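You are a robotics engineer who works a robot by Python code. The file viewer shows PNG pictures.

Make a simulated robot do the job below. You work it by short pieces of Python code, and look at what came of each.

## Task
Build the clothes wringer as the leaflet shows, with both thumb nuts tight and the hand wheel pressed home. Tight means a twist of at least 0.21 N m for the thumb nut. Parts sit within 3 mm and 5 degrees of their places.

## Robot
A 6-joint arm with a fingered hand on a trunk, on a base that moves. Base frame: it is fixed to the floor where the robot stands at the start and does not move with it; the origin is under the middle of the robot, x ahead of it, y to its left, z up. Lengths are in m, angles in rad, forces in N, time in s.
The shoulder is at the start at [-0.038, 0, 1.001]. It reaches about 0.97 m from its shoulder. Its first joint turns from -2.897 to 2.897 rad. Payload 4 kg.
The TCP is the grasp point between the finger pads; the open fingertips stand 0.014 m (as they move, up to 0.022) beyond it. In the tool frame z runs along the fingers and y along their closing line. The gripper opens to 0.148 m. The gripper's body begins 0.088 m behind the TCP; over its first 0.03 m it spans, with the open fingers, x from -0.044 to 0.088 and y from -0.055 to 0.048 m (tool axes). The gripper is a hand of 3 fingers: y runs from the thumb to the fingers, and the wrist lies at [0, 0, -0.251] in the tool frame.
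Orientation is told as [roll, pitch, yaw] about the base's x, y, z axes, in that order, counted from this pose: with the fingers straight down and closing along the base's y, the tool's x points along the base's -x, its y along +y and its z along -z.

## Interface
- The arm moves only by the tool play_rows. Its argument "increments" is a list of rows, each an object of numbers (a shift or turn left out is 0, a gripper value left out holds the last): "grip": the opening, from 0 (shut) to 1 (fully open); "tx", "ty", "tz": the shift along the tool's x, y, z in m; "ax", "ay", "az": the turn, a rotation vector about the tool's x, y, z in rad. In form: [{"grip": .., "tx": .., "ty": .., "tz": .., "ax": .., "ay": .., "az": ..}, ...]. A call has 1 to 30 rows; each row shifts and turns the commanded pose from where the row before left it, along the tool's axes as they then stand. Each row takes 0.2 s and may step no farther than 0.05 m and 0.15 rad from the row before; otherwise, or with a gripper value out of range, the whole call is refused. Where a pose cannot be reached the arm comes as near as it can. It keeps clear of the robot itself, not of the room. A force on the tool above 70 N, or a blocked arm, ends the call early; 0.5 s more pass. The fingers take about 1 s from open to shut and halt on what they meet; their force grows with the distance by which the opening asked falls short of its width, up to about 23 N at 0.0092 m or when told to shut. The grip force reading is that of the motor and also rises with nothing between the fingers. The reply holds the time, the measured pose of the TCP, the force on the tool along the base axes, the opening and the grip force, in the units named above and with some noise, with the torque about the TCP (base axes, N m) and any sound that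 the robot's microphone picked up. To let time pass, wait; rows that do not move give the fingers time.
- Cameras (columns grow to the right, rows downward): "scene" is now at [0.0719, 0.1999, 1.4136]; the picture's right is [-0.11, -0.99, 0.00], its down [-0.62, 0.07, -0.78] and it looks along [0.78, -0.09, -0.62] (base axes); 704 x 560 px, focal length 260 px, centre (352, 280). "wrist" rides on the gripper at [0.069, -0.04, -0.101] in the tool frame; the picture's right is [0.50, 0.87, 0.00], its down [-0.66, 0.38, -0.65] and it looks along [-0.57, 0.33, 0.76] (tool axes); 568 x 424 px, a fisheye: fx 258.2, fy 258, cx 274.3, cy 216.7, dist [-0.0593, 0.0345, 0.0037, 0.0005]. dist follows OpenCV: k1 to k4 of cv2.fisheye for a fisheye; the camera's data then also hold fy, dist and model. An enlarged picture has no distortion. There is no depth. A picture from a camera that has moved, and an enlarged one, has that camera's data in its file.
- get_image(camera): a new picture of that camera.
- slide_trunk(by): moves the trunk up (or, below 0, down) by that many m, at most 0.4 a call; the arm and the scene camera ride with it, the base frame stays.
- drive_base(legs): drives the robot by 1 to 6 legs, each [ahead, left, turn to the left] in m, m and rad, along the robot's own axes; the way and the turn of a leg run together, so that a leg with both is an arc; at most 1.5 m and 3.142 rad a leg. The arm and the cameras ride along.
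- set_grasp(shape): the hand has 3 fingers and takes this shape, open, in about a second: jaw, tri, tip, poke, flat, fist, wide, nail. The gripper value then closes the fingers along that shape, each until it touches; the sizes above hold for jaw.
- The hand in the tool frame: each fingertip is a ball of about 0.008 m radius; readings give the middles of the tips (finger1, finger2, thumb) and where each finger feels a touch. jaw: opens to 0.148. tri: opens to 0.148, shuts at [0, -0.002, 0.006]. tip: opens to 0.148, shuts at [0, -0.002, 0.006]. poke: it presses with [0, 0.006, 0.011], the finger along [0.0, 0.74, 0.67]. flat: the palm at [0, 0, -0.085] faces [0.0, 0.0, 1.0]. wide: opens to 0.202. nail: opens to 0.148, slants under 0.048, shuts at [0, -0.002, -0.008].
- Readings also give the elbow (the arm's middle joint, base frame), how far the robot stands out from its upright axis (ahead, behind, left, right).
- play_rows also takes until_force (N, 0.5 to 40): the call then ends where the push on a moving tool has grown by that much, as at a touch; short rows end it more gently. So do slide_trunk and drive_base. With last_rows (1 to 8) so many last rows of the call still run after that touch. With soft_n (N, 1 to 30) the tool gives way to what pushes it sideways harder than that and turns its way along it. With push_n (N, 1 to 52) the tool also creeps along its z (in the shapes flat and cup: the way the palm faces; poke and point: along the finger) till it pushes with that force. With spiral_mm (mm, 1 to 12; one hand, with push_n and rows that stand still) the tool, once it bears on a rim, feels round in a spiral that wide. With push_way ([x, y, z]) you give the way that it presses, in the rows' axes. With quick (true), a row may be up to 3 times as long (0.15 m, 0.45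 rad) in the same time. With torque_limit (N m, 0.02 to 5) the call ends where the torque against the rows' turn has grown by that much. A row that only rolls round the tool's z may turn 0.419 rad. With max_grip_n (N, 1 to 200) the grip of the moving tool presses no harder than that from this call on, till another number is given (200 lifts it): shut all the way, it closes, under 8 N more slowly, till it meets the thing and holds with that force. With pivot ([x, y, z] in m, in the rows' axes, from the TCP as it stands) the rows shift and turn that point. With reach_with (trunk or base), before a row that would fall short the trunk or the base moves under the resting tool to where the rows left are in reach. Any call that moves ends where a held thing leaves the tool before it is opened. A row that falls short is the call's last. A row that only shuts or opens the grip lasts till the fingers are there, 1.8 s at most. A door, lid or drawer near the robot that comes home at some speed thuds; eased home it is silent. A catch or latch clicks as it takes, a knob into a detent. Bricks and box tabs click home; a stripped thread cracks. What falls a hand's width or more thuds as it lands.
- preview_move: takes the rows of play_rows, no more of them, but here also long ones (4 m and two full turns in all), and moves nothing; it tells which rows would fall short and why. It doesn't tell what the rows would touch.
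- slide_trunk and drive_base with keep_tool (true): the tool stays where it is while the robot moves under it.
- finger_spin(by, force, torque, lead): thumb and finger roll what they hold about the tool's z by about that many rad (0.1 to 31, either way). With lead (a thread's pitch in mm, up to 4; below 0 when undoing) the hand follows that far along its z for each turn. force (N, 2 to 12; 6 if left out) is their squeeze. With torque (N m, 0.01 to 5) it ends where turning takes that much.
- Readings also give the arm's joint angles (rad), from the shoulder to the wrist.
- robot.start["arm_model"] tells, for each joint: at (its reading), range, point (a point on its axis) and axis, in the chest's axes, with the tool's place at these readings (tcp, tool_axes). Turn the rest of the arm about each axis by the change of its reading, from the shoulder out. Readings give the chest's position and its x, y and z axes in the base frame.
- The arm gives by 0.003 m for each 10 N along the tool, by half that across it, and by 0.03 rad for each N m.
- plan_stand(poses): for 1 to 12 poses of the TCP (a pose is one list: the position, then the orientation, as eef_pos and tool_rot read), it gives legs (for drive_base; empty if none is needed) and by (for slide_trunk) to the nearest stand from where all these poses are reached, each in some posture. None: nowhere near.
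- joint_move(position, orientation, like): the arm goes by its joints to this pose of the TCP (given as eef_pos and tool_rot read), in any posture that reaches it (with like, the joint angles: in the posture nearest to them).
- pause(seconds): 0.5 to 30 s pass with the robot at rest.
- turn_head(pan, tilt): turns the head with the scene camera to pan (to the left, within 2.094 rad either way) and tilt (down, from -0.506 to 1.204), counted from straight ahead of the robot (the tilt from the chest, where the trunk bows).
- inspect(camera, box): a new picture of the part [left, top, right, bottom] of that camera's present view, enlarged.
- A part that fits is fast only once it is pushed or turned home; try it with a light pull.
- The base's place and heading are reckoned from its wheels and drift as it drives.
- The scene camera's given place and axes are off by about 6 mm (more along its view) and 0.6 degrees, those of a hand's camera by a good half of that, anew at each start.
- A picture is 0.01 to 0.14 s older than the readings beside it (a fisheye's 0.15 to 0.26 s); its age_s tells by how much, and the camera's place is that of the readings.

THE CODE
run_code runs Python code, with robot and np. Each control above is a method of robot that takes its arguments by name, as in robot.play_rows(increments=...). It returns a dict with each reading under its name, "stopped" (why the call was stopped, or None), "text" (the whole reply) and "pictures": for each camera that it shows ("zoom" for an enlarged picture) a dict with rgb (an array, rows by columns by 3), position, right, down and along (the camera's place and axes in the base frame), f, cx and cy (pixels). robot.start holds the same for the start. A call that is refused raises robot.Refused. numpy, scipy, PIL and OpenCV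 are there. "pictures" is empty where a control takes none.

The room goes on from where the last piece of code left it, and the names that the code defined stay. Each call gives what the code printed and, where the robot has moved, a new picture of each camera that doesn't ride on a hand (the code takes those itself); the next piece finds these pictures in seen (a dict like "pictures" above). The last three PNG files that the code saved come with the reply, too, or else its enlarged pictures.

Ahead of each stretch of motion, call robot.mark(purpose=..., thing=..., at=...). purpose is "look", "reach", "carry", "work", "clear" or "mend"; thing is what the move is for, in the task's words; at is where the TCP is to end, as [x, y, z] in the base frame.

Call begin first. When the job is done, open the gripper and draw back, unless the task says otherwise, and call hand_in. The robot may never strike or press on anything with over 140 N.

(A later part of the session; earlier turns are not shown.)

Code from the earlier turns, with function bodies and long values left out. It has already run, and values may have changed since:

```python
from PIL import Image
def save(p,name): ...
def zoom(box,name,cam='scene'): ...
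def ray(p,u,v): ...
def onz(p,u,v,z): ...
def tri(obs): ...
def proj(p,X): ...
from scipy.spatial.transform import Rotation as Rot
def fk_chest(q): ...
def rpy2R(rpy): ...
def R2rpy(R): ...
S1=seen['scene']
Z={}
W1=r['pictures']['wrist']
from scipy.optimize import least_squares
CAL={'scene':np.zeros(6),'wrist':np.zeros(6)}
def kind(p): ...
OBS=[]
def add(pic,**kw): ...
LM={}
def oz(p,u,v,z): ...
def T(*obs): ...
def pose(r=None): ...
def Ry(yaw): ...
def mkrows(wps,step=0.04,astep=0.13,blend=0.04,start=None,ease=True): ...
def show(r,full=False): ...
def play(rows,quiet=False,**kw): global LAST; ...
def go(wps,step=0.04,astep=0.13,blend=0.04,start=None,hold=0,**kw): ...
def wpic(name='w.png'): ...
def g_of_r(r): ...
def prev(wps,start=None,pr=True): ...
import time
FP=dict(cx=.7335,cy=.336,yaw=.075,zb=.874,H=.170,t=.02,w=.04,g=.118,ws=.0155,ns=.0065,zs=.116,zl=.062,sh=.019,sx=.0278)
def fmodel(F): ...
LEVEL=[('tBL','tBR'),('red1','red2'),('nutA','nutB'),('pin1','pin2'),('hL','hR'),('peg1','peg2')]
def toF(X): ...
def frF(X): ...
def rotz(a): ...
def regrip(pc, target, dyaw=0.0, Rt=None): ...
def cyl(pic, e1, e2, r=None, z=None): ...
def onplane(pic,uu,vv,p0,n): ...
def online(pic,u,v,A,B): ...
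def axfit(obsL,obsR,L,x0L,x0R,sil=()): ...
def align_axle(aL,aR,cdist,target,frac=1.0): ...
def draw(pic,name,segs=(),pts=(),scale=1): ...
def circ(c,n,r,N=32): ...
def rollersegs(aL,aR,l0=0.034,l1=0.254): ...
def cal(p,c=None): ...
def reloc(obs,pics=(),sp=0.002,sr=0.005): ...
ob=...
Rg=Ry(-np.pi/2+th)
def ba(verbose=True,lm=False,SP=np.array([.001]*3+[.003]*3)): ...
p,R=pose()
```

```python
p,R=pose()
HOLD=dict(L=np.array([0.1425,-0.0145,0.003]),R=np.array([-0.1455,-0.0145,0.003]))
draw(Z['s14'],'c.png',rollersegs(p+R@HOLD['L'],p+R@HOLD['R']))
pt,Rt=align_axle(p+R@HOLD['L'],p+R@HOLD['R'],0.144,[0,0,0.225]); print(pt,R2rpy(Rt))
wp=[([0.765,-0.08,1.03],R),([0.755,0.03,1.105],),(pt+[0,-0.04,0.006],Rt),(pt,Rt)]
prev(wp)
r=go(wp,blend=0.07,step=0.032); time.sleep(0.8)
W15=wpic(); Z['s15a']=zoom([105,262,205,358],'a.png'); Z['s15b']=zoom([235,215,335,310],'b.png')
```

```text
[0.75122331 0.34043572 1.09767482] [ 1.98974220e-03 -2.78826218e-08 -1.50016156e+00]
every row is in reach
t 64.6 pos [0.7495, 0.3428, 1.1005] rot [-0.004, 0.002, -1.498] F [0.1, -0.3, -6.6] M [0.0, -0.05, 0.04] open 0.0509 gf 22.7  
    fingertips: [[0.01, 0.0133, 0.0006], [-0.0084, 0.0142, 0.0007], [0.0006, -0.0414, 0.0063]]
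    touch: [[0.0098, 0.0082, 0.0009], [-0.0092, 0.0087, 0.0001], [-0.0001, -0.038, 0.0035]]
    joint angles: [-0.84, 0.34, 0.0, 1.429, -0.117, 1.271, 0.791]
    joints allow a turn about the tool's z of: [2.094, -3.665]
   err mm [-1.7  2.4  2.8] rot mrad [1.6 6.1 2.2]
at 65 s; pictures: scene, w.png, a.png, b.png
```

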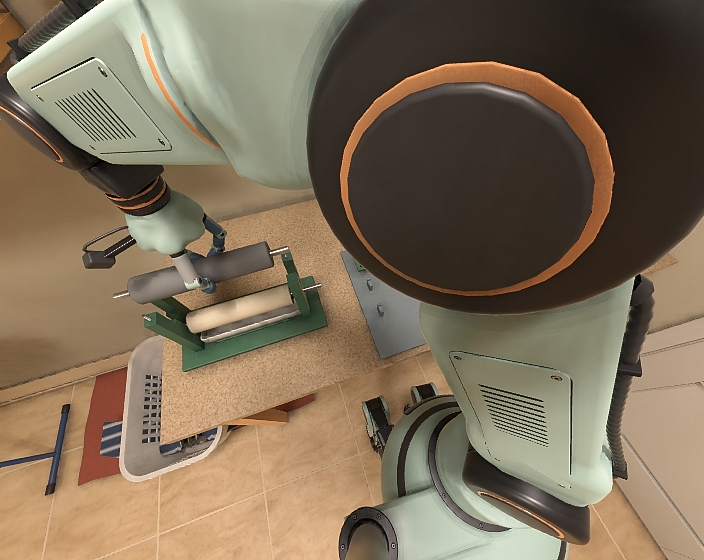

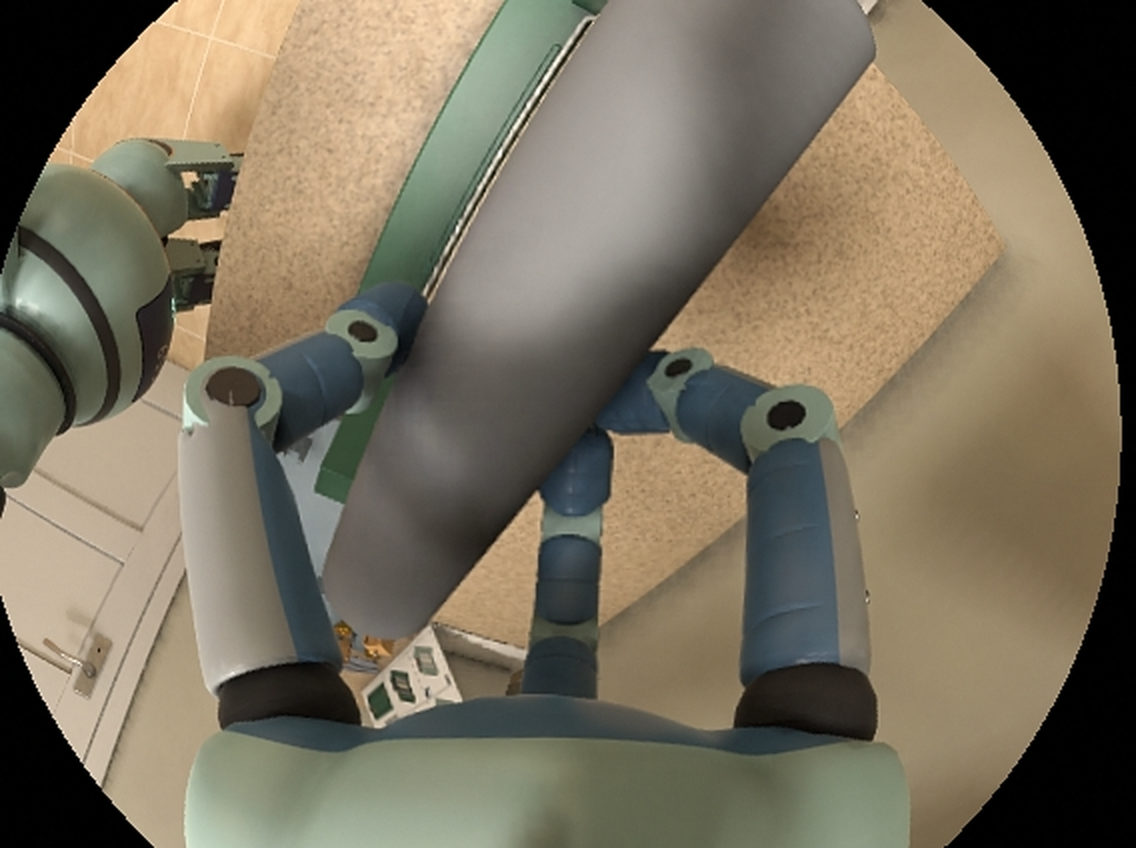

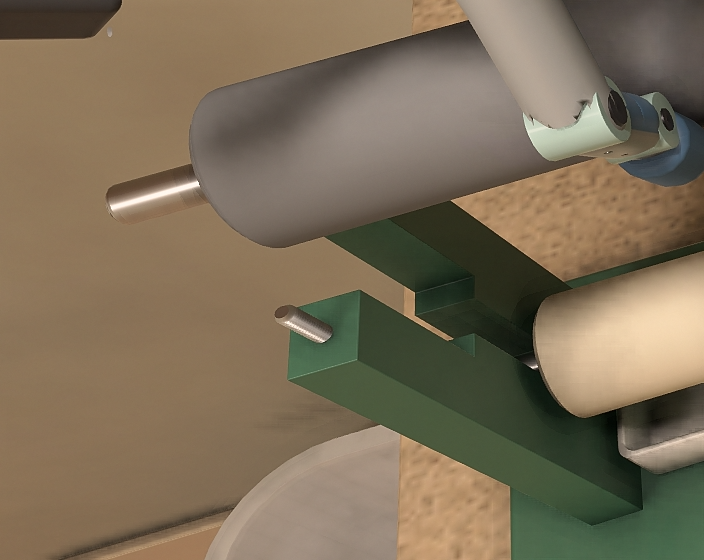

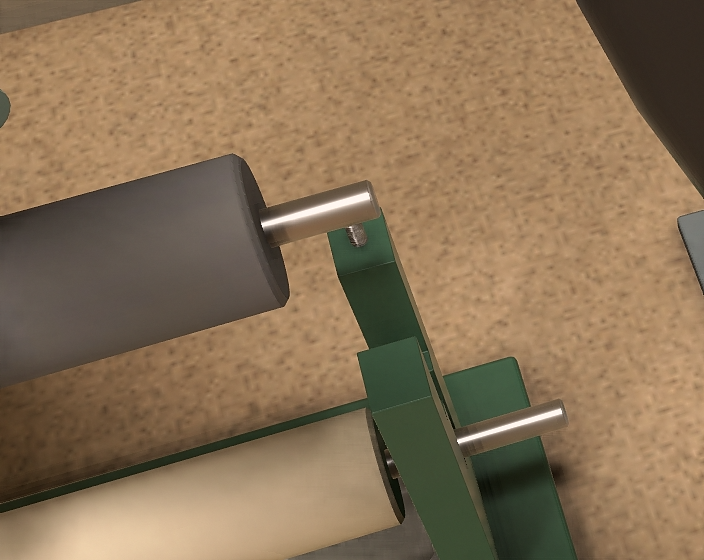

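```python
Z['w15']=zoom([150,10,430,325],'a.png','wrist')
def silpts(pic,aL,aR,r,ss):
    q=cal(pic); e=(aR-aL)/np.linalg.norm(aR-aL); out=[]
    for s in ss:
        c=aL+e*s; v=c-q['position']; v-=e*(v@e); Ld=np.linalg.norm(v); v/=Ld; n=np.cross(e,v); a=np.arcsin(r/Ld)
        for sg in (1,-1): out.append((c+r*(sg*n*np.cos(a)-v*np.sin(a)),c))
    return out
def snap(pic,aL,aR,r,ss,w=10):
    from scipy.ndimage import map_coordinates,gaussian_filter
    q=cal(pic); im=pic['rgb'].astype(float); e=(aR-aL)/np.linalg.norm(aR-aL); res=[]
    for X,c in silpts(pic,aL,aR,r,ss):
        uv=proj(q,X)[0]; t=proj(q,X+e*0.001)[0]-uv; t/=np.linalg.norm(t); n=np.array([-t[1],t[0]])
        if not(w<uv[0]<im.shape[1]-w and w<uv[1]<im.shape[0]-w): continue
        k=np.arange(-w,w+.01,.25); G=uv+k[:,None,None]*n+np.arange(-4,5)[None,:,None]*t
        pr=np.stack([map_coordinates(im[...,ch],[G[...,1],G[...,0]],order=1,mode='nearest').mean(1) for ch in range(3)],1)
        g=np.linalg.norm(pr[4:]-pr[:-4],axis=1); i=g.argmax()
        if g[i]>8: res.append(tuple(uv+k[i+2]*n))
    return res
def mark(pic,name,uvs):
    from PIL import ImageDraw
    im=Image.fromarray(pic['rgb']); dr=ImageDraw.Draw(im)
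    for u,v in uvs: dr.ellipse([u-2,v-2,u+2,v+2],outline=(255,0,0))
    im.save(name)
p,R=pose(); aL=p+R@HOLD['L']; aR=p+R@HOLD['R']
s1=snap(Z['w15'],aL,aR,.0238,[0.05,0.07,0.09,0.11,0.18,0.21,0.24]); mark(Z['w15'],'a.png',s1)
aL2,aR2,res=axfit([(Z['s15a'],120,203)],[(Z['s15b'],374,199)],0.288,aL,aR,
 sil=[(Z['w15'],.0238,s1),(Z['s15b'],.0238,[(5,215),(225,155),(5,386),(275,307)]),(Z['s15a'],.0238,[(230,85),(460,22),(295,245),(560,167)])])
print(toF(aL),toF(aR));print(toF(aL2),toF(aR2),res)
```

```text
[-0.00187803  0.1464539   0.22819705] [-0.00125552 -0.14154485  0.22762105]
[-0.00304841  0.14803474  0.22715251] [-0.00117038 -0.14006199  0.22942318] [ 0.6  0.9 -0.5 -0.4  0.3 -0.1 -1.2 -0.1 -0.1 -0.3  0.4 -0.3  0.8 -0.8
 -0.5 -0.8 -0.4 -1.2 -0.3  0.2  0.3 -0.3 -1.4 -0.2  0.2  0.8 -0.7]
at 65 s; pictures: a.png
```

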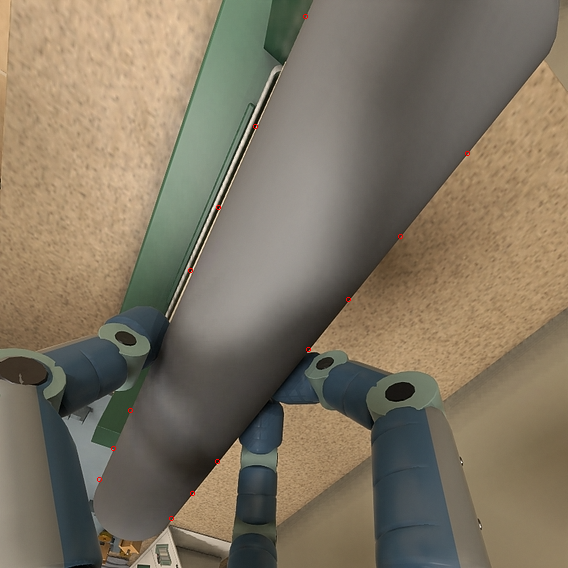

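```python
pt,Rt=align_axle(aL2,aR2,0.144,[0,0,0.128]); print(pt,R2rpy(Rt))
r=go([(pt+[0,0,0.075],Rt),(pt,Rt)],step=0.018,blend=0); time.sleep(0.8)
Z['s16a']=zoom([135,280,215,355],'a.png'); Z['s16b']=zoom([255,240,335,315],'b.png'); Z['w16']=zoom([150,10,430,325],'c.png','wrist')
p,R=pose(); aL=p+R@HOLD['L']; aR=p+R@HOLD['R']; print(toF(aL),toF(aR))
fp=[v for k,v in fmodel(FP).items()]
draw(Z['s16a'],'a.png',rollersegs(aL,aR),fp);draw(Z['s16b'],'b.png',rollersegs(aL,aR),fp);draw(Z['w16'],'c.png',rollersegs(aL,aR),fp)
```

```text
[0.75189734 0.33879861 1.00021164] [-0.00400865  0.00988117 -1.50451849]
t 66.4 pos [0.7535, 0.3386, 0.9987] rot [0.004, 0.01, -1.504] F [-0.9, -1.0, -6.7] M [0.0, -0.12, 0.01] open 0.05 gf 22.8  
    fingertips: [[0.01, 0.0133, 0.0006], [-0.0084, 0.0142, 0.0007], [0.0006, -0.0414, 0.0063]]
    touch: [[0.0086, 0.0091, -0.0004], [-0.0096, 0.009, 0.0003], [0.0001, -0.0382, 0.0037]]
    joint angles: [-0.801, 0.419, 0.0, 1.602, -0.124, 1.005, 0.792]
    joints allow a turn about the tool's z of: [2.094, -3.665]
   err mm [ 1.6 -0.2 -1.5] rot mrad [ 0.7 -8.   0.4]
[0.00154233 0.14368239 0.12638004] [ 0.00166891 -0.14442938  0.1263558 ]
at 66 s; pictures: scene, a.png, b.png, c.png
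```

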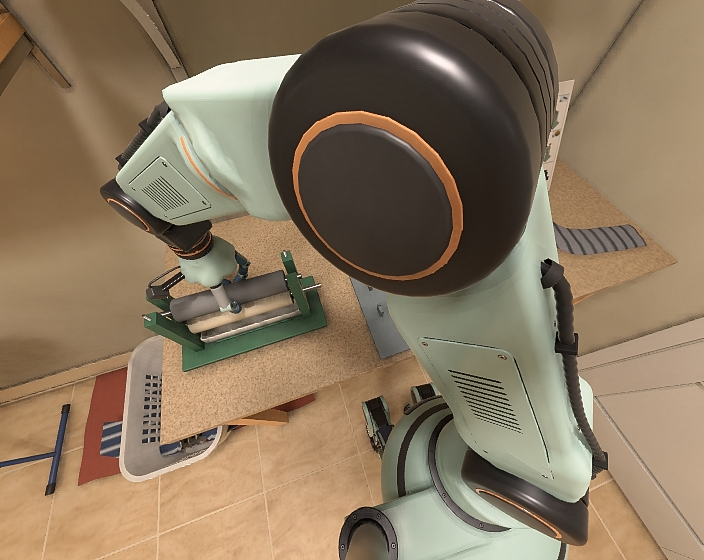

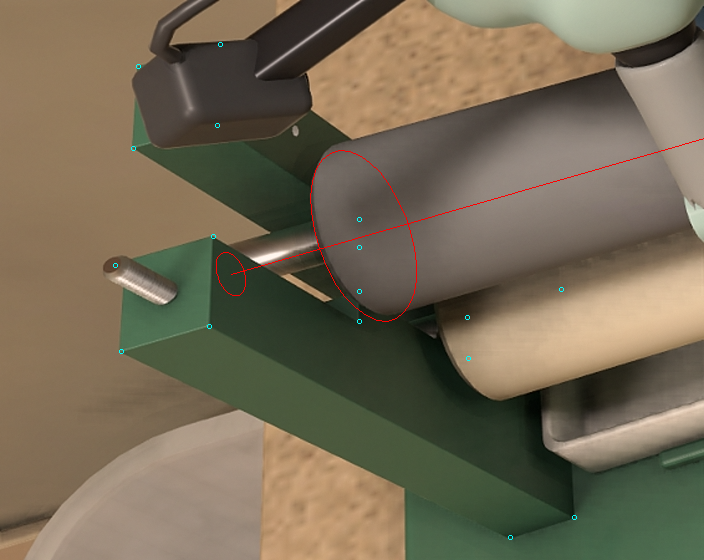

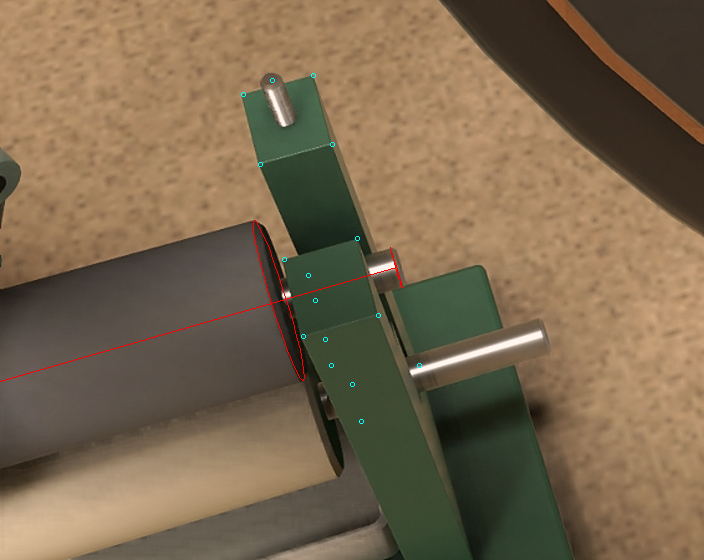

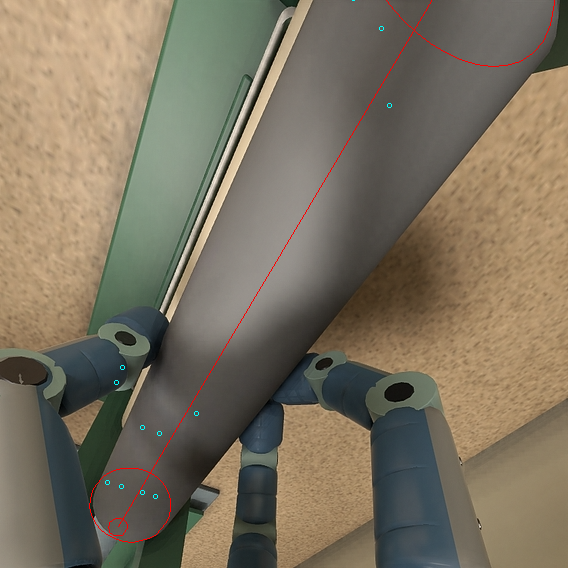

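```python
aL2=aL+rotz(FP['yaw'])@[0.0014,-0.0005,0]; aR2=aR+rotz(FP['yaw'])@[-0.0002,-0.0005,0]
pt,Rt=align_axle(aL2,aR2,0.144,[0,0,0.122])
r=go([(pt,Rt),(pt-[0,0,0.014],Rt)],step=0.004,blend=0,until_force=8)
r=play([{},{}]); p,R=pose(); aL=p+R@HOLD['L']; aR=p+R@HOLD['R']; print(toF(aL),toF(aR))
Z['s17a']=zoom([135,280,215,355],'a.png'); Z['s17b']=zoom([255,240,335,315],'b.png')
sg=rollersegs(frF([0,.144,.1128]),frF([0,-.144,.1128]))
draw(Z['s17a'],'a.png',sg,fp);draw(Z['s17b'],'b.png',sg,fp)
```

```text
t 68.2 pos [0.7511, 0.3384, 0.9867] rot [-0.004, 0.013, -1.498] F [-0.6, -0.1, -4.9] M [-0.04, -0.08, -0.02] open 0.0499 gf 22.8 STOP stopped in row 6: the force on the tool changed by as much as was asked; the commanded pose now lies on the row's line, as far along as the tool got
    fingertips: [[0.0093, 0.0137, -0.0001], [-0.0091, 0.0141, -0.0004], [0.0006, -0.0414, 0.0063]]
    touch: [[0.0092, 0.0093, 0.0009], [-0.0088, 0.0088, 0.0005], [-0.0001, -0.0377, 0.0034]]
    joint angles: [-0.801, 0.433, 0.0, 1.618, -0.119, 0.981, 0.784]
    joints allow a turn about the tool's z of: [2.094, -3.665]
    stopped in row 6: the force on the tool changed by as much as was asked; the commanded pose now lies on the row's line, as far along as the tool got
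   err mm [-0.1 -0.9  6.4] rot mrad [2.5 8.2 1. ]
t 68.7 pos [0.7511, 0.3384, 0.9867] rot [-0.004, 0.013, -1.498] F [-1.1, -0.3, -4.0] M [-0.02, -0.07, -0.02] open 0.0499 gf 23.3  
    mean force: [-0.19, -0.66, -4.16]
    fingertips: [[0.0093, 0.0137, -0.0001], [-0.0091, 0.0141, -0.0004], [0.0006, -0.0414, 0.0063]]
    touch: [[0.0092, 0.0094, 0.0005], [-0.0093, 0.0086, 0.0005], [0.0, -0.0379, 0.004]]
    joint angles: [-0.801, 0.433, 0.0, 1.618, -0.119, 0.979, 0.784]
    joints allow a turn about the tool's z of: [2.094, -3.665]
[-0.00036003  0.14307335  0.11492499] [-8.19030223e-05 -1.45040695e-01  1.14039254e-01]
at 69 s; pictures: scene, a.png, b.png
```

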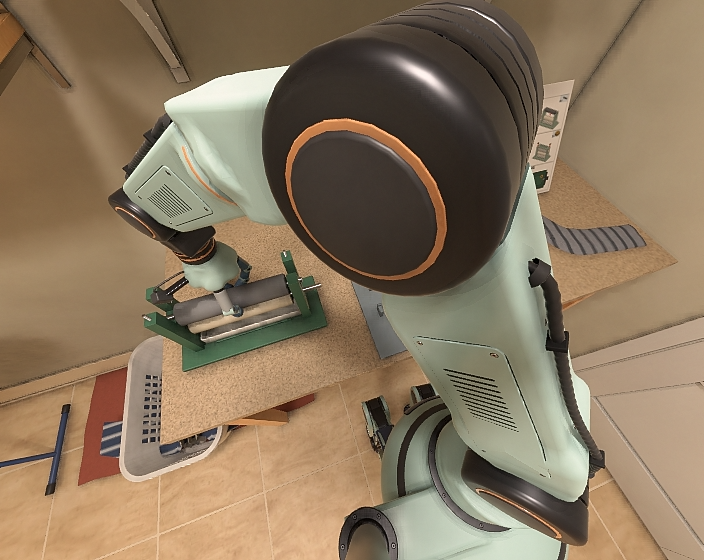

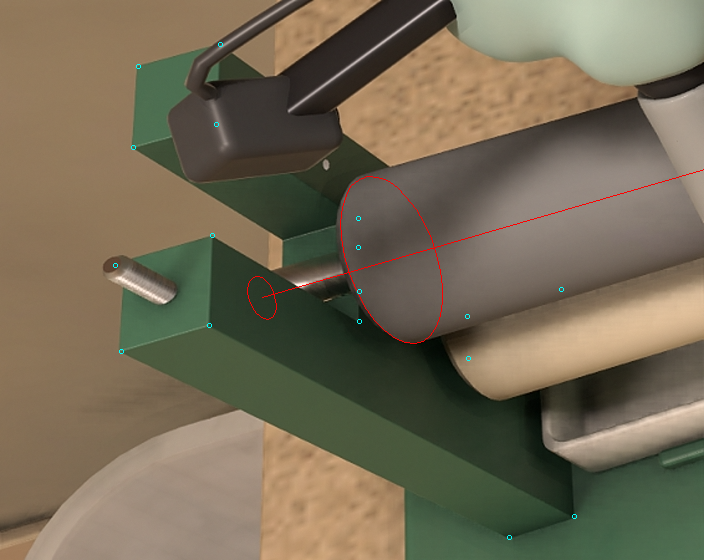

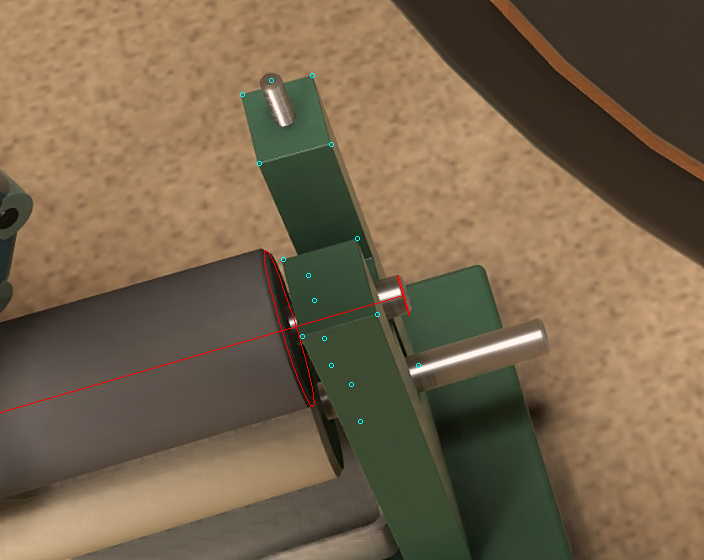

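```python
def crop(pic,box,name,s=4,grid=10):
    from PIL import ImageDraw
    x0,y0,x1,y1=box; im=Image.fromarray(pic['rgb']).crop(box).resize(((x1-x0)*s,(y1-y0)*s),Image.BICUBIC); im.save(name); 
    return lambda u,v:(pic,x0+(u+.5)/s-.5,y0+(v+.5)/s-.5)
c1=crop(Z['small'],(70,95,210,250),'a.png',5); c2=crop(Z['w1small'],(330,335,485,470),'b.png',5); c3=crop(Z['w2a'],(280,235,465,430),'c.png',4)
B2={k:T(*o) for k,o in dict(B=[(Z['small'],404,207),(Z['w1small'],212,147),(Z['w13a'],57,346)],C=[(Z['small'],335,151),(Z['w1small'],219,264),(Z['w13a'],174,362)],A=[(Z['small'],447,189),(Z['w1small'],125,124),(Z['w13a'],50,377)],D=[(Z['small'],380,131),(Z['w1small'],138,243),(Z['w13a'],161,393)],Bb=[(Z['small'],364,261),(Z['w1small'],249,128),(Z['w13a'],85,248)],Cb=[(Z['small'],301,206),(Z['w1small'],254,234),(Z['w13a'],191,265)]).items()}
for k,v in B2.items(): print(k,v[0].round(4),v[1])
print([np.linalg.norm(B2[a][0]-B2[b][0]).round(4) for a,b in ['BC','AD','AB','CD']])
```

```text
B [ 0.8102 -0.3864  0.9033] [0.0017, 0.0009, 0.0009]
C [ 0.8505 -0.3759  0.9023] [0.0007, 0.0004, 0.0004]
A [ 0.8178 -0.4155  0.9013] [0.0005, 0.0005, 0.0001]
D [ 0.858  -0.4047  0.9015] [0.0007, 0.0003, 0.0004]
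Bb [ 0.8103 -0.3866  0.8654] [0.0014, 0.0007, 0.0008]
Cb [ 0.8496 -0.3763  0.8645] [0.001, 0.0008, 0.0008]
[np.float64(0.0417), np.float64(0.0416), np.float64(0.0301), np.float64(0.0298)]
at 69 s; pictures: a.png, b.png, c.png
```

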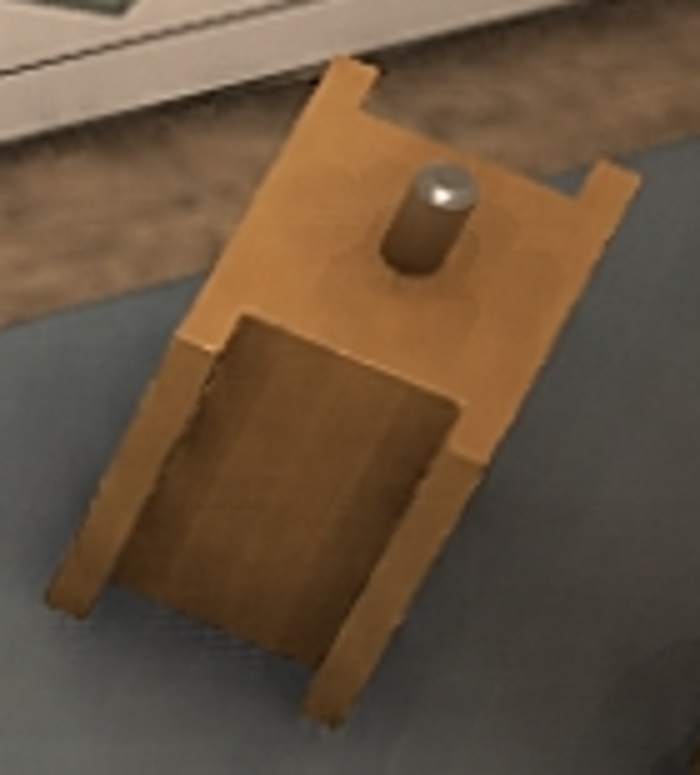

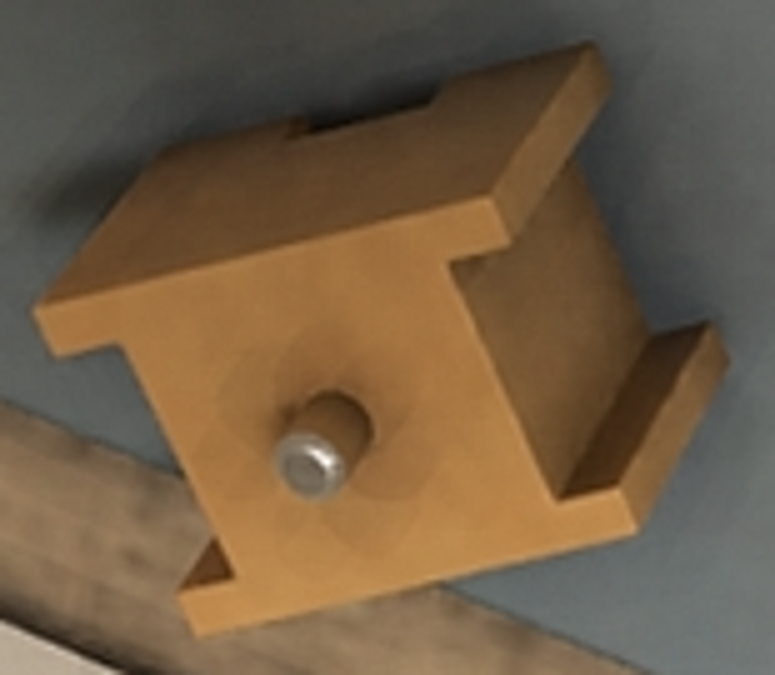

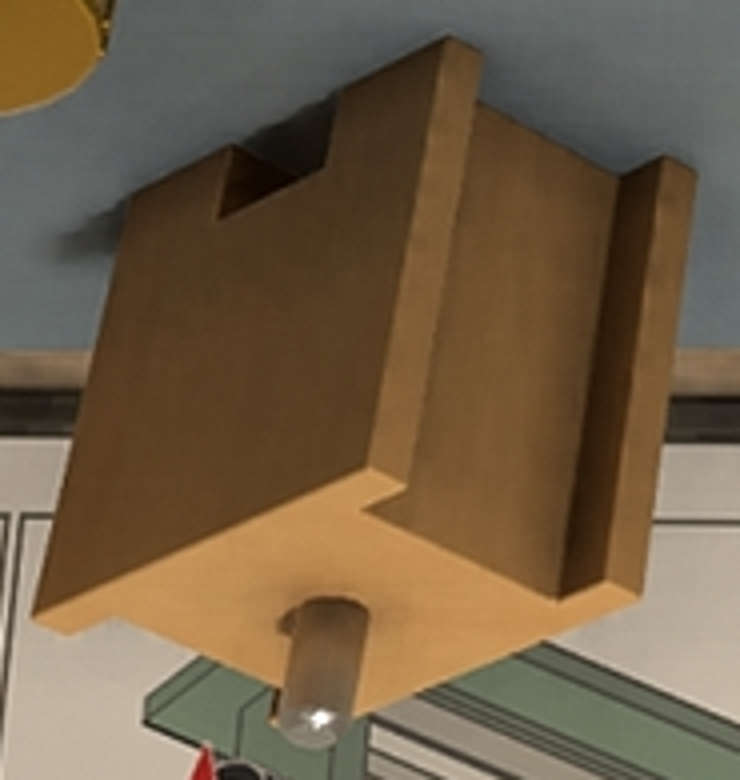

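```python
B1={k:T(*o) for k,o in dict(NL=[c1(178,334),c2(637,532),c3(642,596)],NR=[c1(485,462),c2(490,198),c3(371,466)],FR=[c1(641,180),c2(35,308),c3(33,617)],FL=[c1(340,55),c2(197,637)],NLb=[c1(45,600),c2(731,363),c3(697,172)],NRb=[c1(340,727),c2(592,42),c3(448,36)],gNL=[c1(243,313),c2(557,500),c3(558,600)],gNR=[c1(463,405),c2(448,262),c3(362,510)],gFR=[c1(578,197),c2(122,343)],gFL=[c1(360,105),c2(235,578)],n1=[c2(300,137),c3(218,219)],n2=[c2(428,106),c3(325,168)]).items()}
for k,v in B1.items(): print(k,v[0].round(4),v[1])
print([np.linalg.norm(B1[a][0]-B1[b][0]).round(4) for a,b in [('NL','NR'),('FL','FR'),('NL','FL'),('NR','FR'),('gNL','gNR'),('gNR','gFR'),('gNL','gFL'),('n1','n2')]])
def yawof(v): return np.arctan2(v[1],v[0])
b1c=np.mean([B1[k][0] for k in ('NL','NR','FL','FR')],0); b1y=yawof(B1['FL'][0]+B1['FR'][0]-B1['NL'][0]-B1['NR'][0])
b2c=np.mean([B2[k][0] for k in 'ABCD'],0); b2y=yawof(B2['C'][0]+B2['D'][0]-B2['A'][0]-B2['B'][0])
print(b1c,b1y,b2c,b2y)
print('leaflet',oz(Z['roll'],404,49,0.862),oz(Z['small'],5,137,0.862),oz(Z['small'],570,2,0.862), T((S1,435.5,102),(W1,335/2,578/2)),T((S1,574,80.5),(W1,14/2,428/2)))
```

```text
NL [ 0.8731 -0.2707  0.902 ] [0.0002, 0.0002, 0.0003]
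NR [ 0.8513 -0.2907  0.9022] [0.0002, 0.0002, 0.0004]
FR [ 0.8793 -0.3213  0.9023] [0.0002, 0.0002, 0.0003]
FL [ 0.9014 -0.3014  0.9022] [0.0002, 0.0002]
NLb [ 0.873  -0.2707  0.8645] [0.0002, 0.0, 0.0002]
NRb [ 0.8513 -0.291   0.8647] [0.0002, 0.0002, 0.0003]
gNL [ 0.8737 -0.2776  0.9022] [0.0001, 0.0002, 0.0003]
gNR [ 0.8582 -0.292   0.9024] [0.0002, 0.0003, 0.0003]
gFR [ 0.8785 -0.3142  0.9027] [0.0001, 0.0001]
gFL [ 0.8944 -0.2999  0.9026] [0.0, 0.0]
n1 [ 0.8686 -0.3104  0.8726] [0.0003, 0.0003]
n2 [ 0.8608 -0.3011  0.8718] [0.0002, 0.0002]
[np.float64(0.0296), np.float64(0.0297), np.float64(0.0417), np.float64(0.0414), np.float64(0.0213), np.float64(0.0301), np.float64(0.0305), np.float64(0.0122)]
[ 0.87628597 -0.29600789  0.90218916] -0.827699111484735 [ 0.8341144  -0.39560922  0.90208644] 0.2594504209933676
leaflet [ 0.9295587  -0.23074665  0.862     ] [ 0.93099758 -0.25930483  0.862     ] [ 0.94102211 -0.58800085  0.862     ] (array([ 1.08148789, -0.22644795,  1.1234864 ]), [0.0033, 0.0033]) (array([ 1.08732552, -0.63441587,  1.12427298]), [0.0001, 0.0001])
at 69 s; pictures: none, as the robot has not moved
```

```python
p,R=pose()
robot.mark(purpose='clear',thing='upper (grey) roller',at=[float(p[0]),float(p[1]),1.09])
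r=play([{'grip':0.575}])
Rg=Ry(b1y); pg=b1c+0.0125*Rg[:,1]; pg[2]=0.9022-0.0085+0.005
robot.mark(purpose='reach',thing='bearing block',at=pg.tolist())
p,R=pose()
wp=[(p+[0,0,0.10],Ry(-1.5),0.575),([0.78,0.10,1.10],Ry(-1.25),0.52),([pg[0]-0.02,pg[1]+0.03,1.02],Rg,0.45),(pg+[0,0,0.045],Rg,0.45)]
prev(wp)
r=go(wp,blend=0.05,step=0.042); time.sleep(0.6)
W18=wpic(); Z['s18']=zoom([135,240,335,375],'b.png')
```

```text
t 70.1 pos [0.7511, 0.3384, 0.9866] rot [-0.005, 0.013, -1.495] F [-0.4, 0.9, 0.3] M [-0.02, 0.01, 0.01] open 0.0857 gf 0.0  
    mean force: [-0.13, -0.15, -0.89]
    fingertips: [[0.0439, 0.0253, 0.0057], [-0.0441, 0.0251, 0.0059], [0.0002, -0.0506, 0.0058]]
    joint angles: [-0.801, 0.433, 0.0, 1.616, -0.117, 0.981, 0.78]
    joints allow a turn about the tool's z of: [2.094, -3.665]
every row is in reach
t 74.8 pos [0.8842, -0.2892, 0.9424] rot [0.001, 0.001, -0.829] F [0.5, 0.6, -0.6] M [-0.02, 0.02, 0.0] open 0.0658 gf 0.1  
    fingertips: [[0.0362, 0.0197, 0.0058], [-0.0349, 0.0203, 0.0056], [0.0, -0.0405, 0.0057]]
    joint angles: [0.469, 0.567, 0.0, 1.466, 0.087, 0.972, -1.26]
    joints allow a turn about the tool's z of: [4.189, -1.745]
   err mm [-1.3 -1.6 -1.3] rot mrad [ 1.4 -0.1 -1.3]
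at 75 s; pictures: scene, w.png, b.png
```

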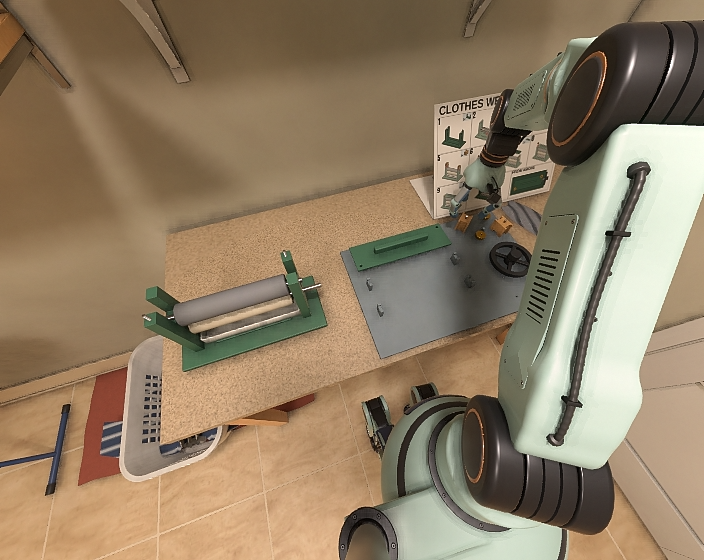

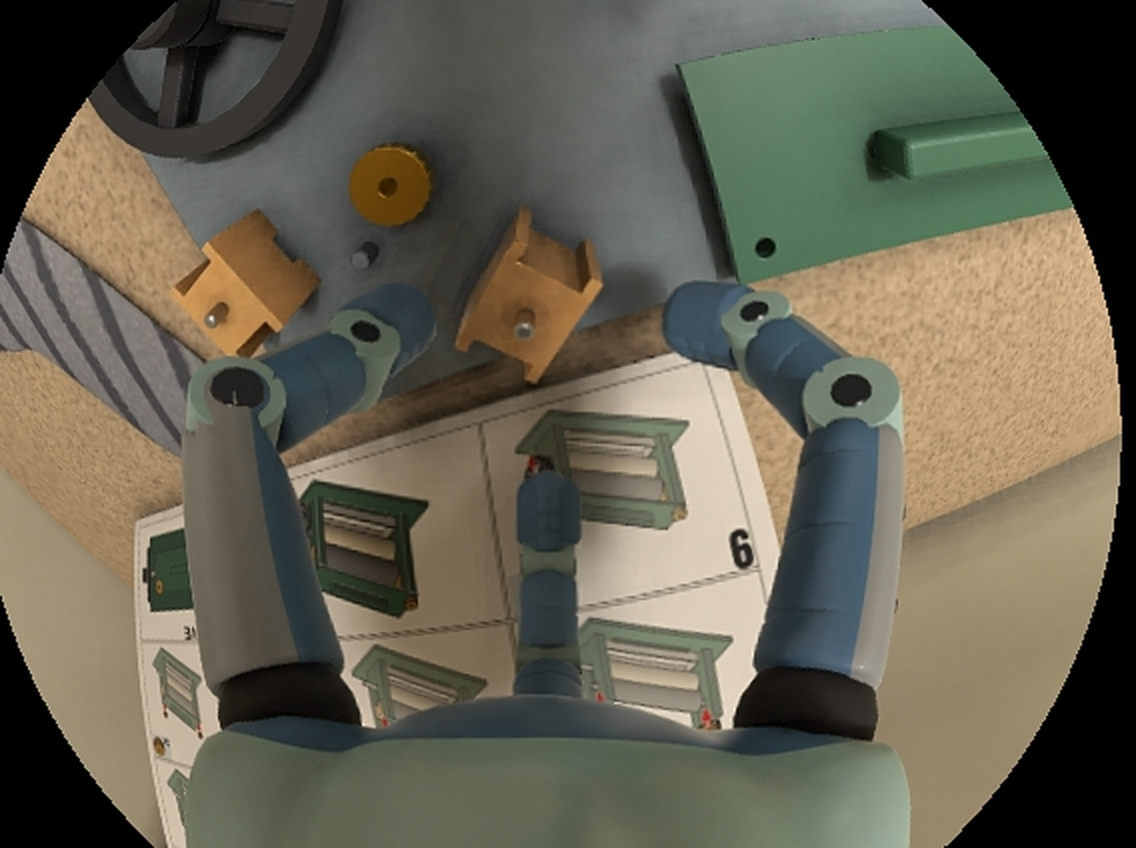

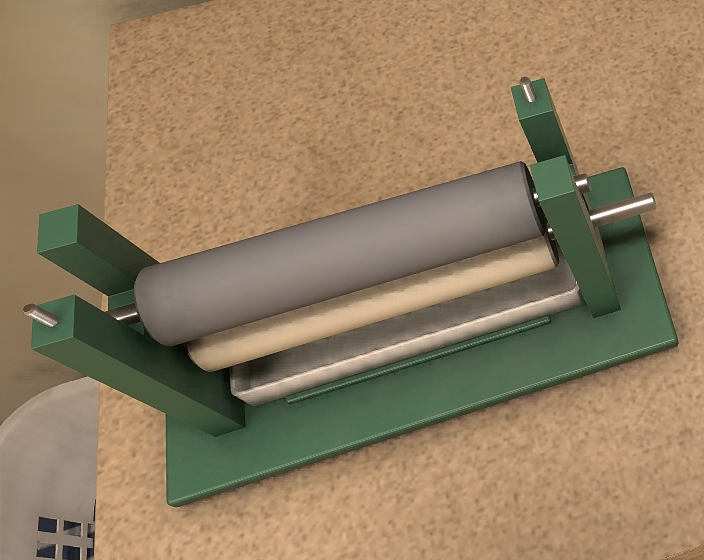

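```python
Z['w18']=zoom([215,95,315,195],'a.png','wrist'); zoom([250,195,350,275],'b.png','wrist'); zoom([140,235,220,315],'c.png','wrist')
BL=dict(a=0.0208,b=0.0149,ca=0.0151,gb=0.01065,h=0.0377)
def blockpts(c,R):
    a,b,ca,gb,h=[BL[k] for k in ('a','b','ca','gb','h')]
    o=[(a,b),(a,gb),(ca,gb),(ca,-gb),(a,-gb),(a,-b),(-a,-b),(-a,-gb),(-ca,-gb),(-ca,gb),(-a,gb),(-a,b),(a,b)]
    top=[c+R@np.array([x,y,0]) for x,y in o]; bot=[c+R@np.array([x,y,-h]) for x,y in o]; return [top,bot]
draw(Z['w18'],'a.png',blockpts(b1c,rotz(b1y)))
```

```text
at 75 s; pictures: b.png, c.png, a.png
```

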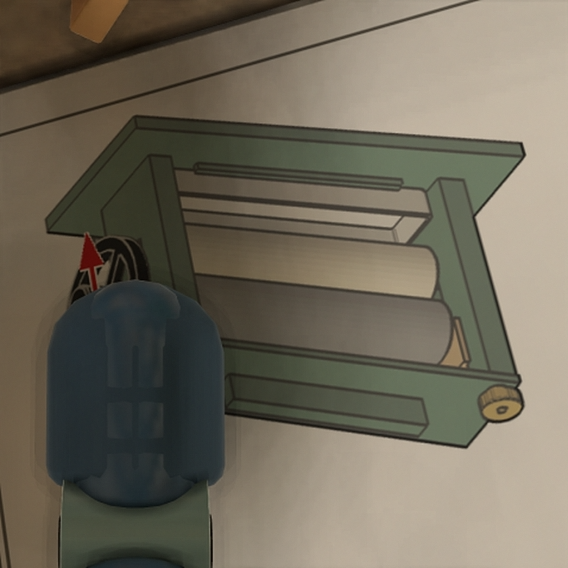

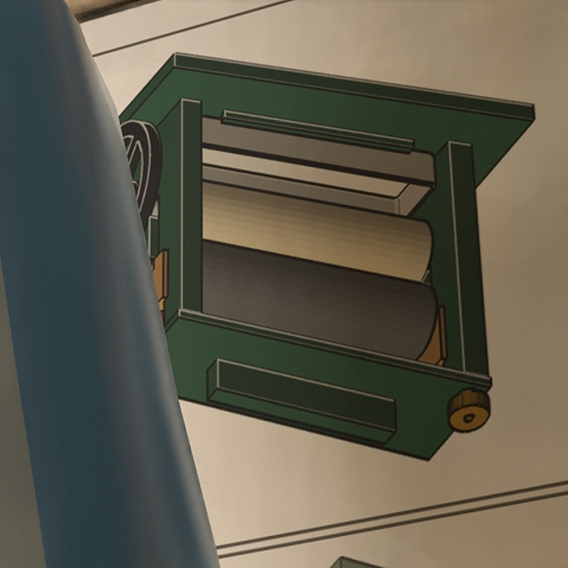

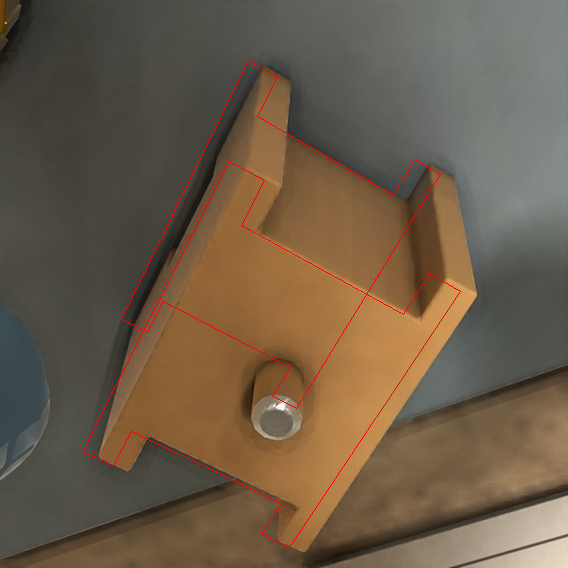

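```python
def fitobj(obs,c0,R0_,level=True,sp=0.01,sr=0.1):
    def P(x): return c0+x[:3],Rot.from_rotvec(x[3:]).as_matrix()@R0_
    def f(x):
        c,R=P(x); return np.concatenate([proj(cal(p),c+R@np.array(m,float))[0]-[u,v] for m,p,u,v in obs]+[x[:3]/sp,x[3:5]/(0.002 if level else sr),[x[5]/sr]])
    s=least_squares(f,np.zeros(6),x_scale=.001); c,R=P(s.x); sd=np.sqrt(np.diag(np.linalg.inv(s.jac.T@s.jac)))
    print('fit',c.round(4),Rot.from_matrix(R).as_euler('xyz').round(4),'sd',(sd*1000).round(1),'res',s.fun[:-6].round(1)); return c,R
a,b,ca,gb,h=[BL[k] for k in ('a','b','ca','gb','h')]
w=Z['w18']
c,Rb=fitobj([((-a,-b,0),w,247,168),((-a,b,0),w,477,294),((a,b,0),w,305,551),((a,-b,0),w,98,457),((-a,-b,-h),w,264,67),((-a,b,-h),w,453,177)],b1c,rotz(b1y))
by=Rot.from_matrix(Rb).as_euler('xyz')[2]; Rg=Ry(by); pg=c+0.0125*Rg[:,1]; pg[2]=c[2]-0.0085+0.005; print(pg)
r=go([(pg,Rg)],step=0.018)
r=play([{'grip':0.0}],max_grip_n=12)
r=play([{},{}])
Z['w19']=zoom([195,130,345,280],'a.png','wrist')
```

```text
fit [ 0.8775 -0.2944  0.902 ] [-2.000e-04 -4.000e-04 -8.213e-01] sd [0.1 0.1 0.3 1.7 1.7 2.2] res [-0.2 -0.9 -0.9  1.2  0.4  0.1  1.5 -0.3 -1.6 -1.5  1.   1.5]
[ 0.88668243 -0.28585176  0.89851761]
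t 75.9 pos [0.8874, -0.2842, 0.8999] rot [0.005, -0.005, -0.82] F [0.3, 0.5, -0.2] M [0.0, -0.04, -0.03] open 0.0658 gf 0.0  
    fingertips: [[0.0362, 0.0197, 0.0058], [-0.0349, 0.0203, 0.0056], [0.0, -0.0405, 0.0057]]
    joint angles: [0.457, 0.623, 0.0, 1.499, 0.093, 0.873, -1.267]
    joints allow a turn about the tool's z of: [4.189, -1.745]
   err mm [0.7 1.7 1.4] rot mrad [-0.2 -7.1  1.3]
t 77.8 pos [0.8873, -0.2843, 0.8998] rot [0.005, -0.005, -0.82] F [-0.8, -1.0, 0.7] M [-0.02, 0.01, -0.01] open 0.0335 gf 12.2  
    mean force: [-0.22, 0.04, -0.08]
    fingertips: [[0.0185, 0.0141, 0.0044], [-0.0127, 0.0085, 0.0022], [-0.0004, -0.0218, 0.0048]]
    touch: [[0.0161, 0.01, 0.0042], [-0.0084, 0.0047, 0.0027], [0.0022, -0.0171, 0.005]]
    joint angles: [0.457, 0.623, 0.0, 1.501, 0.093, 0.873, -1.267]
    joints allow a turn about the tool's z of: [4.189, -1.745]
t 78.4 pos [0.8873, -0.2843, 0.8998] rot [0.005, -0.005, -0.82] F [0.1, 0.5, 0.7] M [-0.03, -0.02, -0.02] open 0.0333 gf 11.6  
    mean force: [0.05, -0.16, -0.45]
    fingertips: [[0.019, 0.0129, 0.0045], [-0.0127, 0.0085, 0.0022], [-0.0004, -0.0218, 0.0048]]
    touch: [[0.017, 0.0089, 0.0027], [-0.0072, 0.0049, 0.0014], [0.0026, -0.0183, 0.0047]]
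    joint angles: [0.457, 0.623, 0.0, 1.501, 0.093, 0.873, -1.267]
    joints allow a turn about the tool's z of: [4.189, -1.745]
at 78 s; pictures: scene, a.png
```

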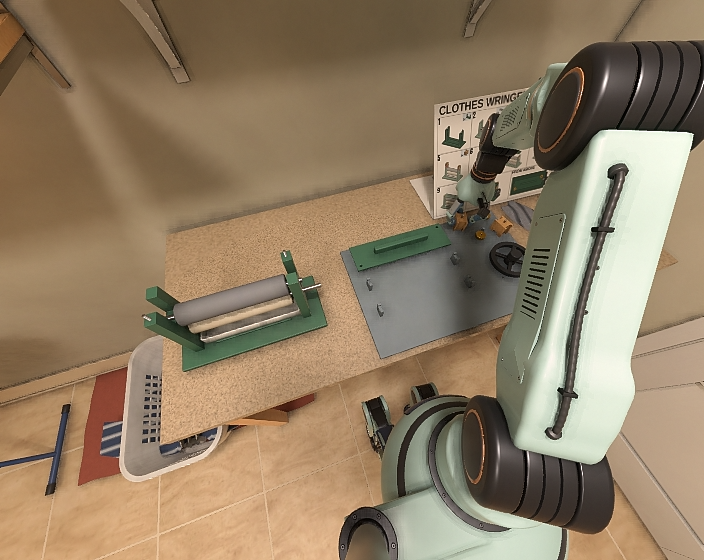

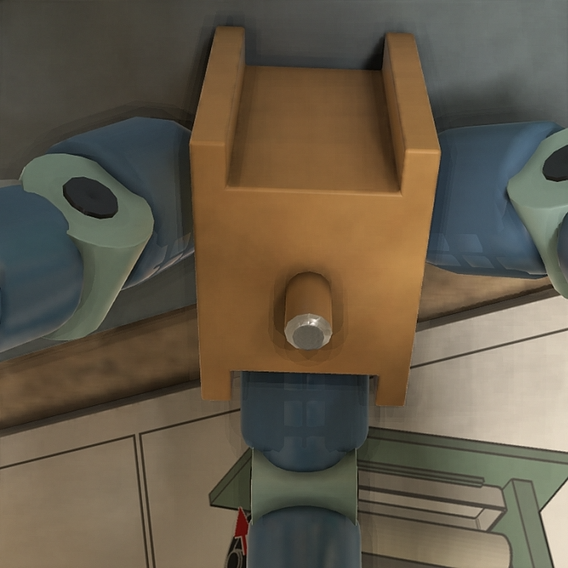

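```python
w=Z['w19']
c,Rb=fitobj([((-a,-b,0),w,191,141),((-a,b,0),w,440,149),((a,b,0),w,405,404),((a,-b,0),w,201,400),((-a,-b,-h),w,216,27),((-a,b,-h),w,415,34),((-ca,-gb,0),w,226,187),((-ca,gb,0),w,401,193)],c,rotz(by+0.52),level=False,sr=0.3)
p,R=pose(); HB=(R.T@(c-p),R.T@Rb); print(HB[0])
def place(cT,RT,H):  # TCP pose for object pose (cT,RT), H=(c,R) in the tool frame
    Rt=RT@H[1].T; return np.array(cT)-Rt@H[0],Rt
yL=FP['g']+FP['t']/2
pt,Rt=place(frF([0,yL,FP['H']+h+0.022]),rotz(FP['yaw']),HB); print(pt,R2rpy(Rt))
robot.mark(purpose='carry',thing='bearing block',at=(pt-[0,0,0.045]).tolist())
wp=[(p+[-0.002,0,0.05],R),([0.80,-0.05,1.07],),([0.76,0.15,1.125],Rt),(pt+[0.004,-0.06,0.012],Rt),(pt,Rt)]
prev(wp)
```

```text
fit [ 0.881  -0.2819  0.9059] [ 0.0106 -0.0469 -0.3327] sd [0.1 0.1 0.2 3.2 3.  2.7] res [-1.2  0.9  1.   1.6 -0.5  1.7  1.4 -0.6  0.6 -0.3 -1.4 -0.2  0.7 -1.5
 -0.6 -1.5]
[ 0.00607869 -0.00292689 -0.00617521]
[0.73428143 0.46645498 1.09520734] [-0.02633385  0.03148    -0.41736451]
every row is in reach
at 78 s; pictures: scene
```

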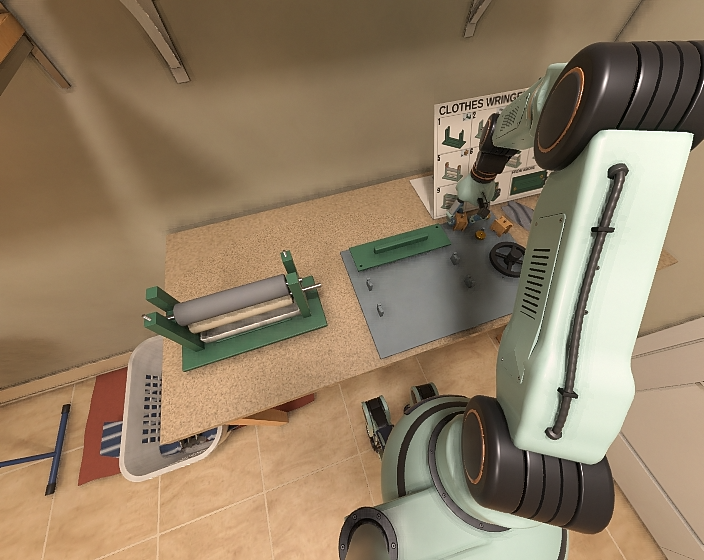

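```python
r=go(wp,blend=0.06,step=0.04); time.sleep(1.0)
W20=wpic(); Z['w20']=zoom([195,75,355,285],'a.png','wrist'); Z['s20']=zoom([105,255,200,345],'b.png')
```

```text
t 83.6 pos [0.736, 0.4572, 1.0979] rot [-0.042, 0.031, -0.423] F [0.2, 0.0, 0.0] M [0.01, 0.01, 0.02] open 0.031 gf 12.1 STOP stopped in row 23: the arm was blocked (hand on something outside); the commanded pose is now the measured one
    fingertips: [[0.0214, 0.0124, 0.0049], [-0.014, 0.0057, 0.0034], [-0.0001, -0.022, 0.0066]]
    touch: [[0.0185, 0.007, 0.0051], [-0.0114, 0.0008, 0.0032], [0.0034, -0.0174, 0.0044]]
    joint angles: [-0.976, 0.641, 0.0, 0.956, -0.105, 1.503, -0.169]
    joints allow a turn about the tool's z of: [3.142, -2.793]
    the wrist leant on something, up to 19 N
    stops so far: 1
    stopped in row 23: the arm was blocked (hand on something outside); the commanded pose is now the measured one
   err mm [ 1.7 -9.3  2.7] rot mrad [-14.5   5.9  -5.1]
at 84 s; pictures: scene, w.png, a.png, b.png
```

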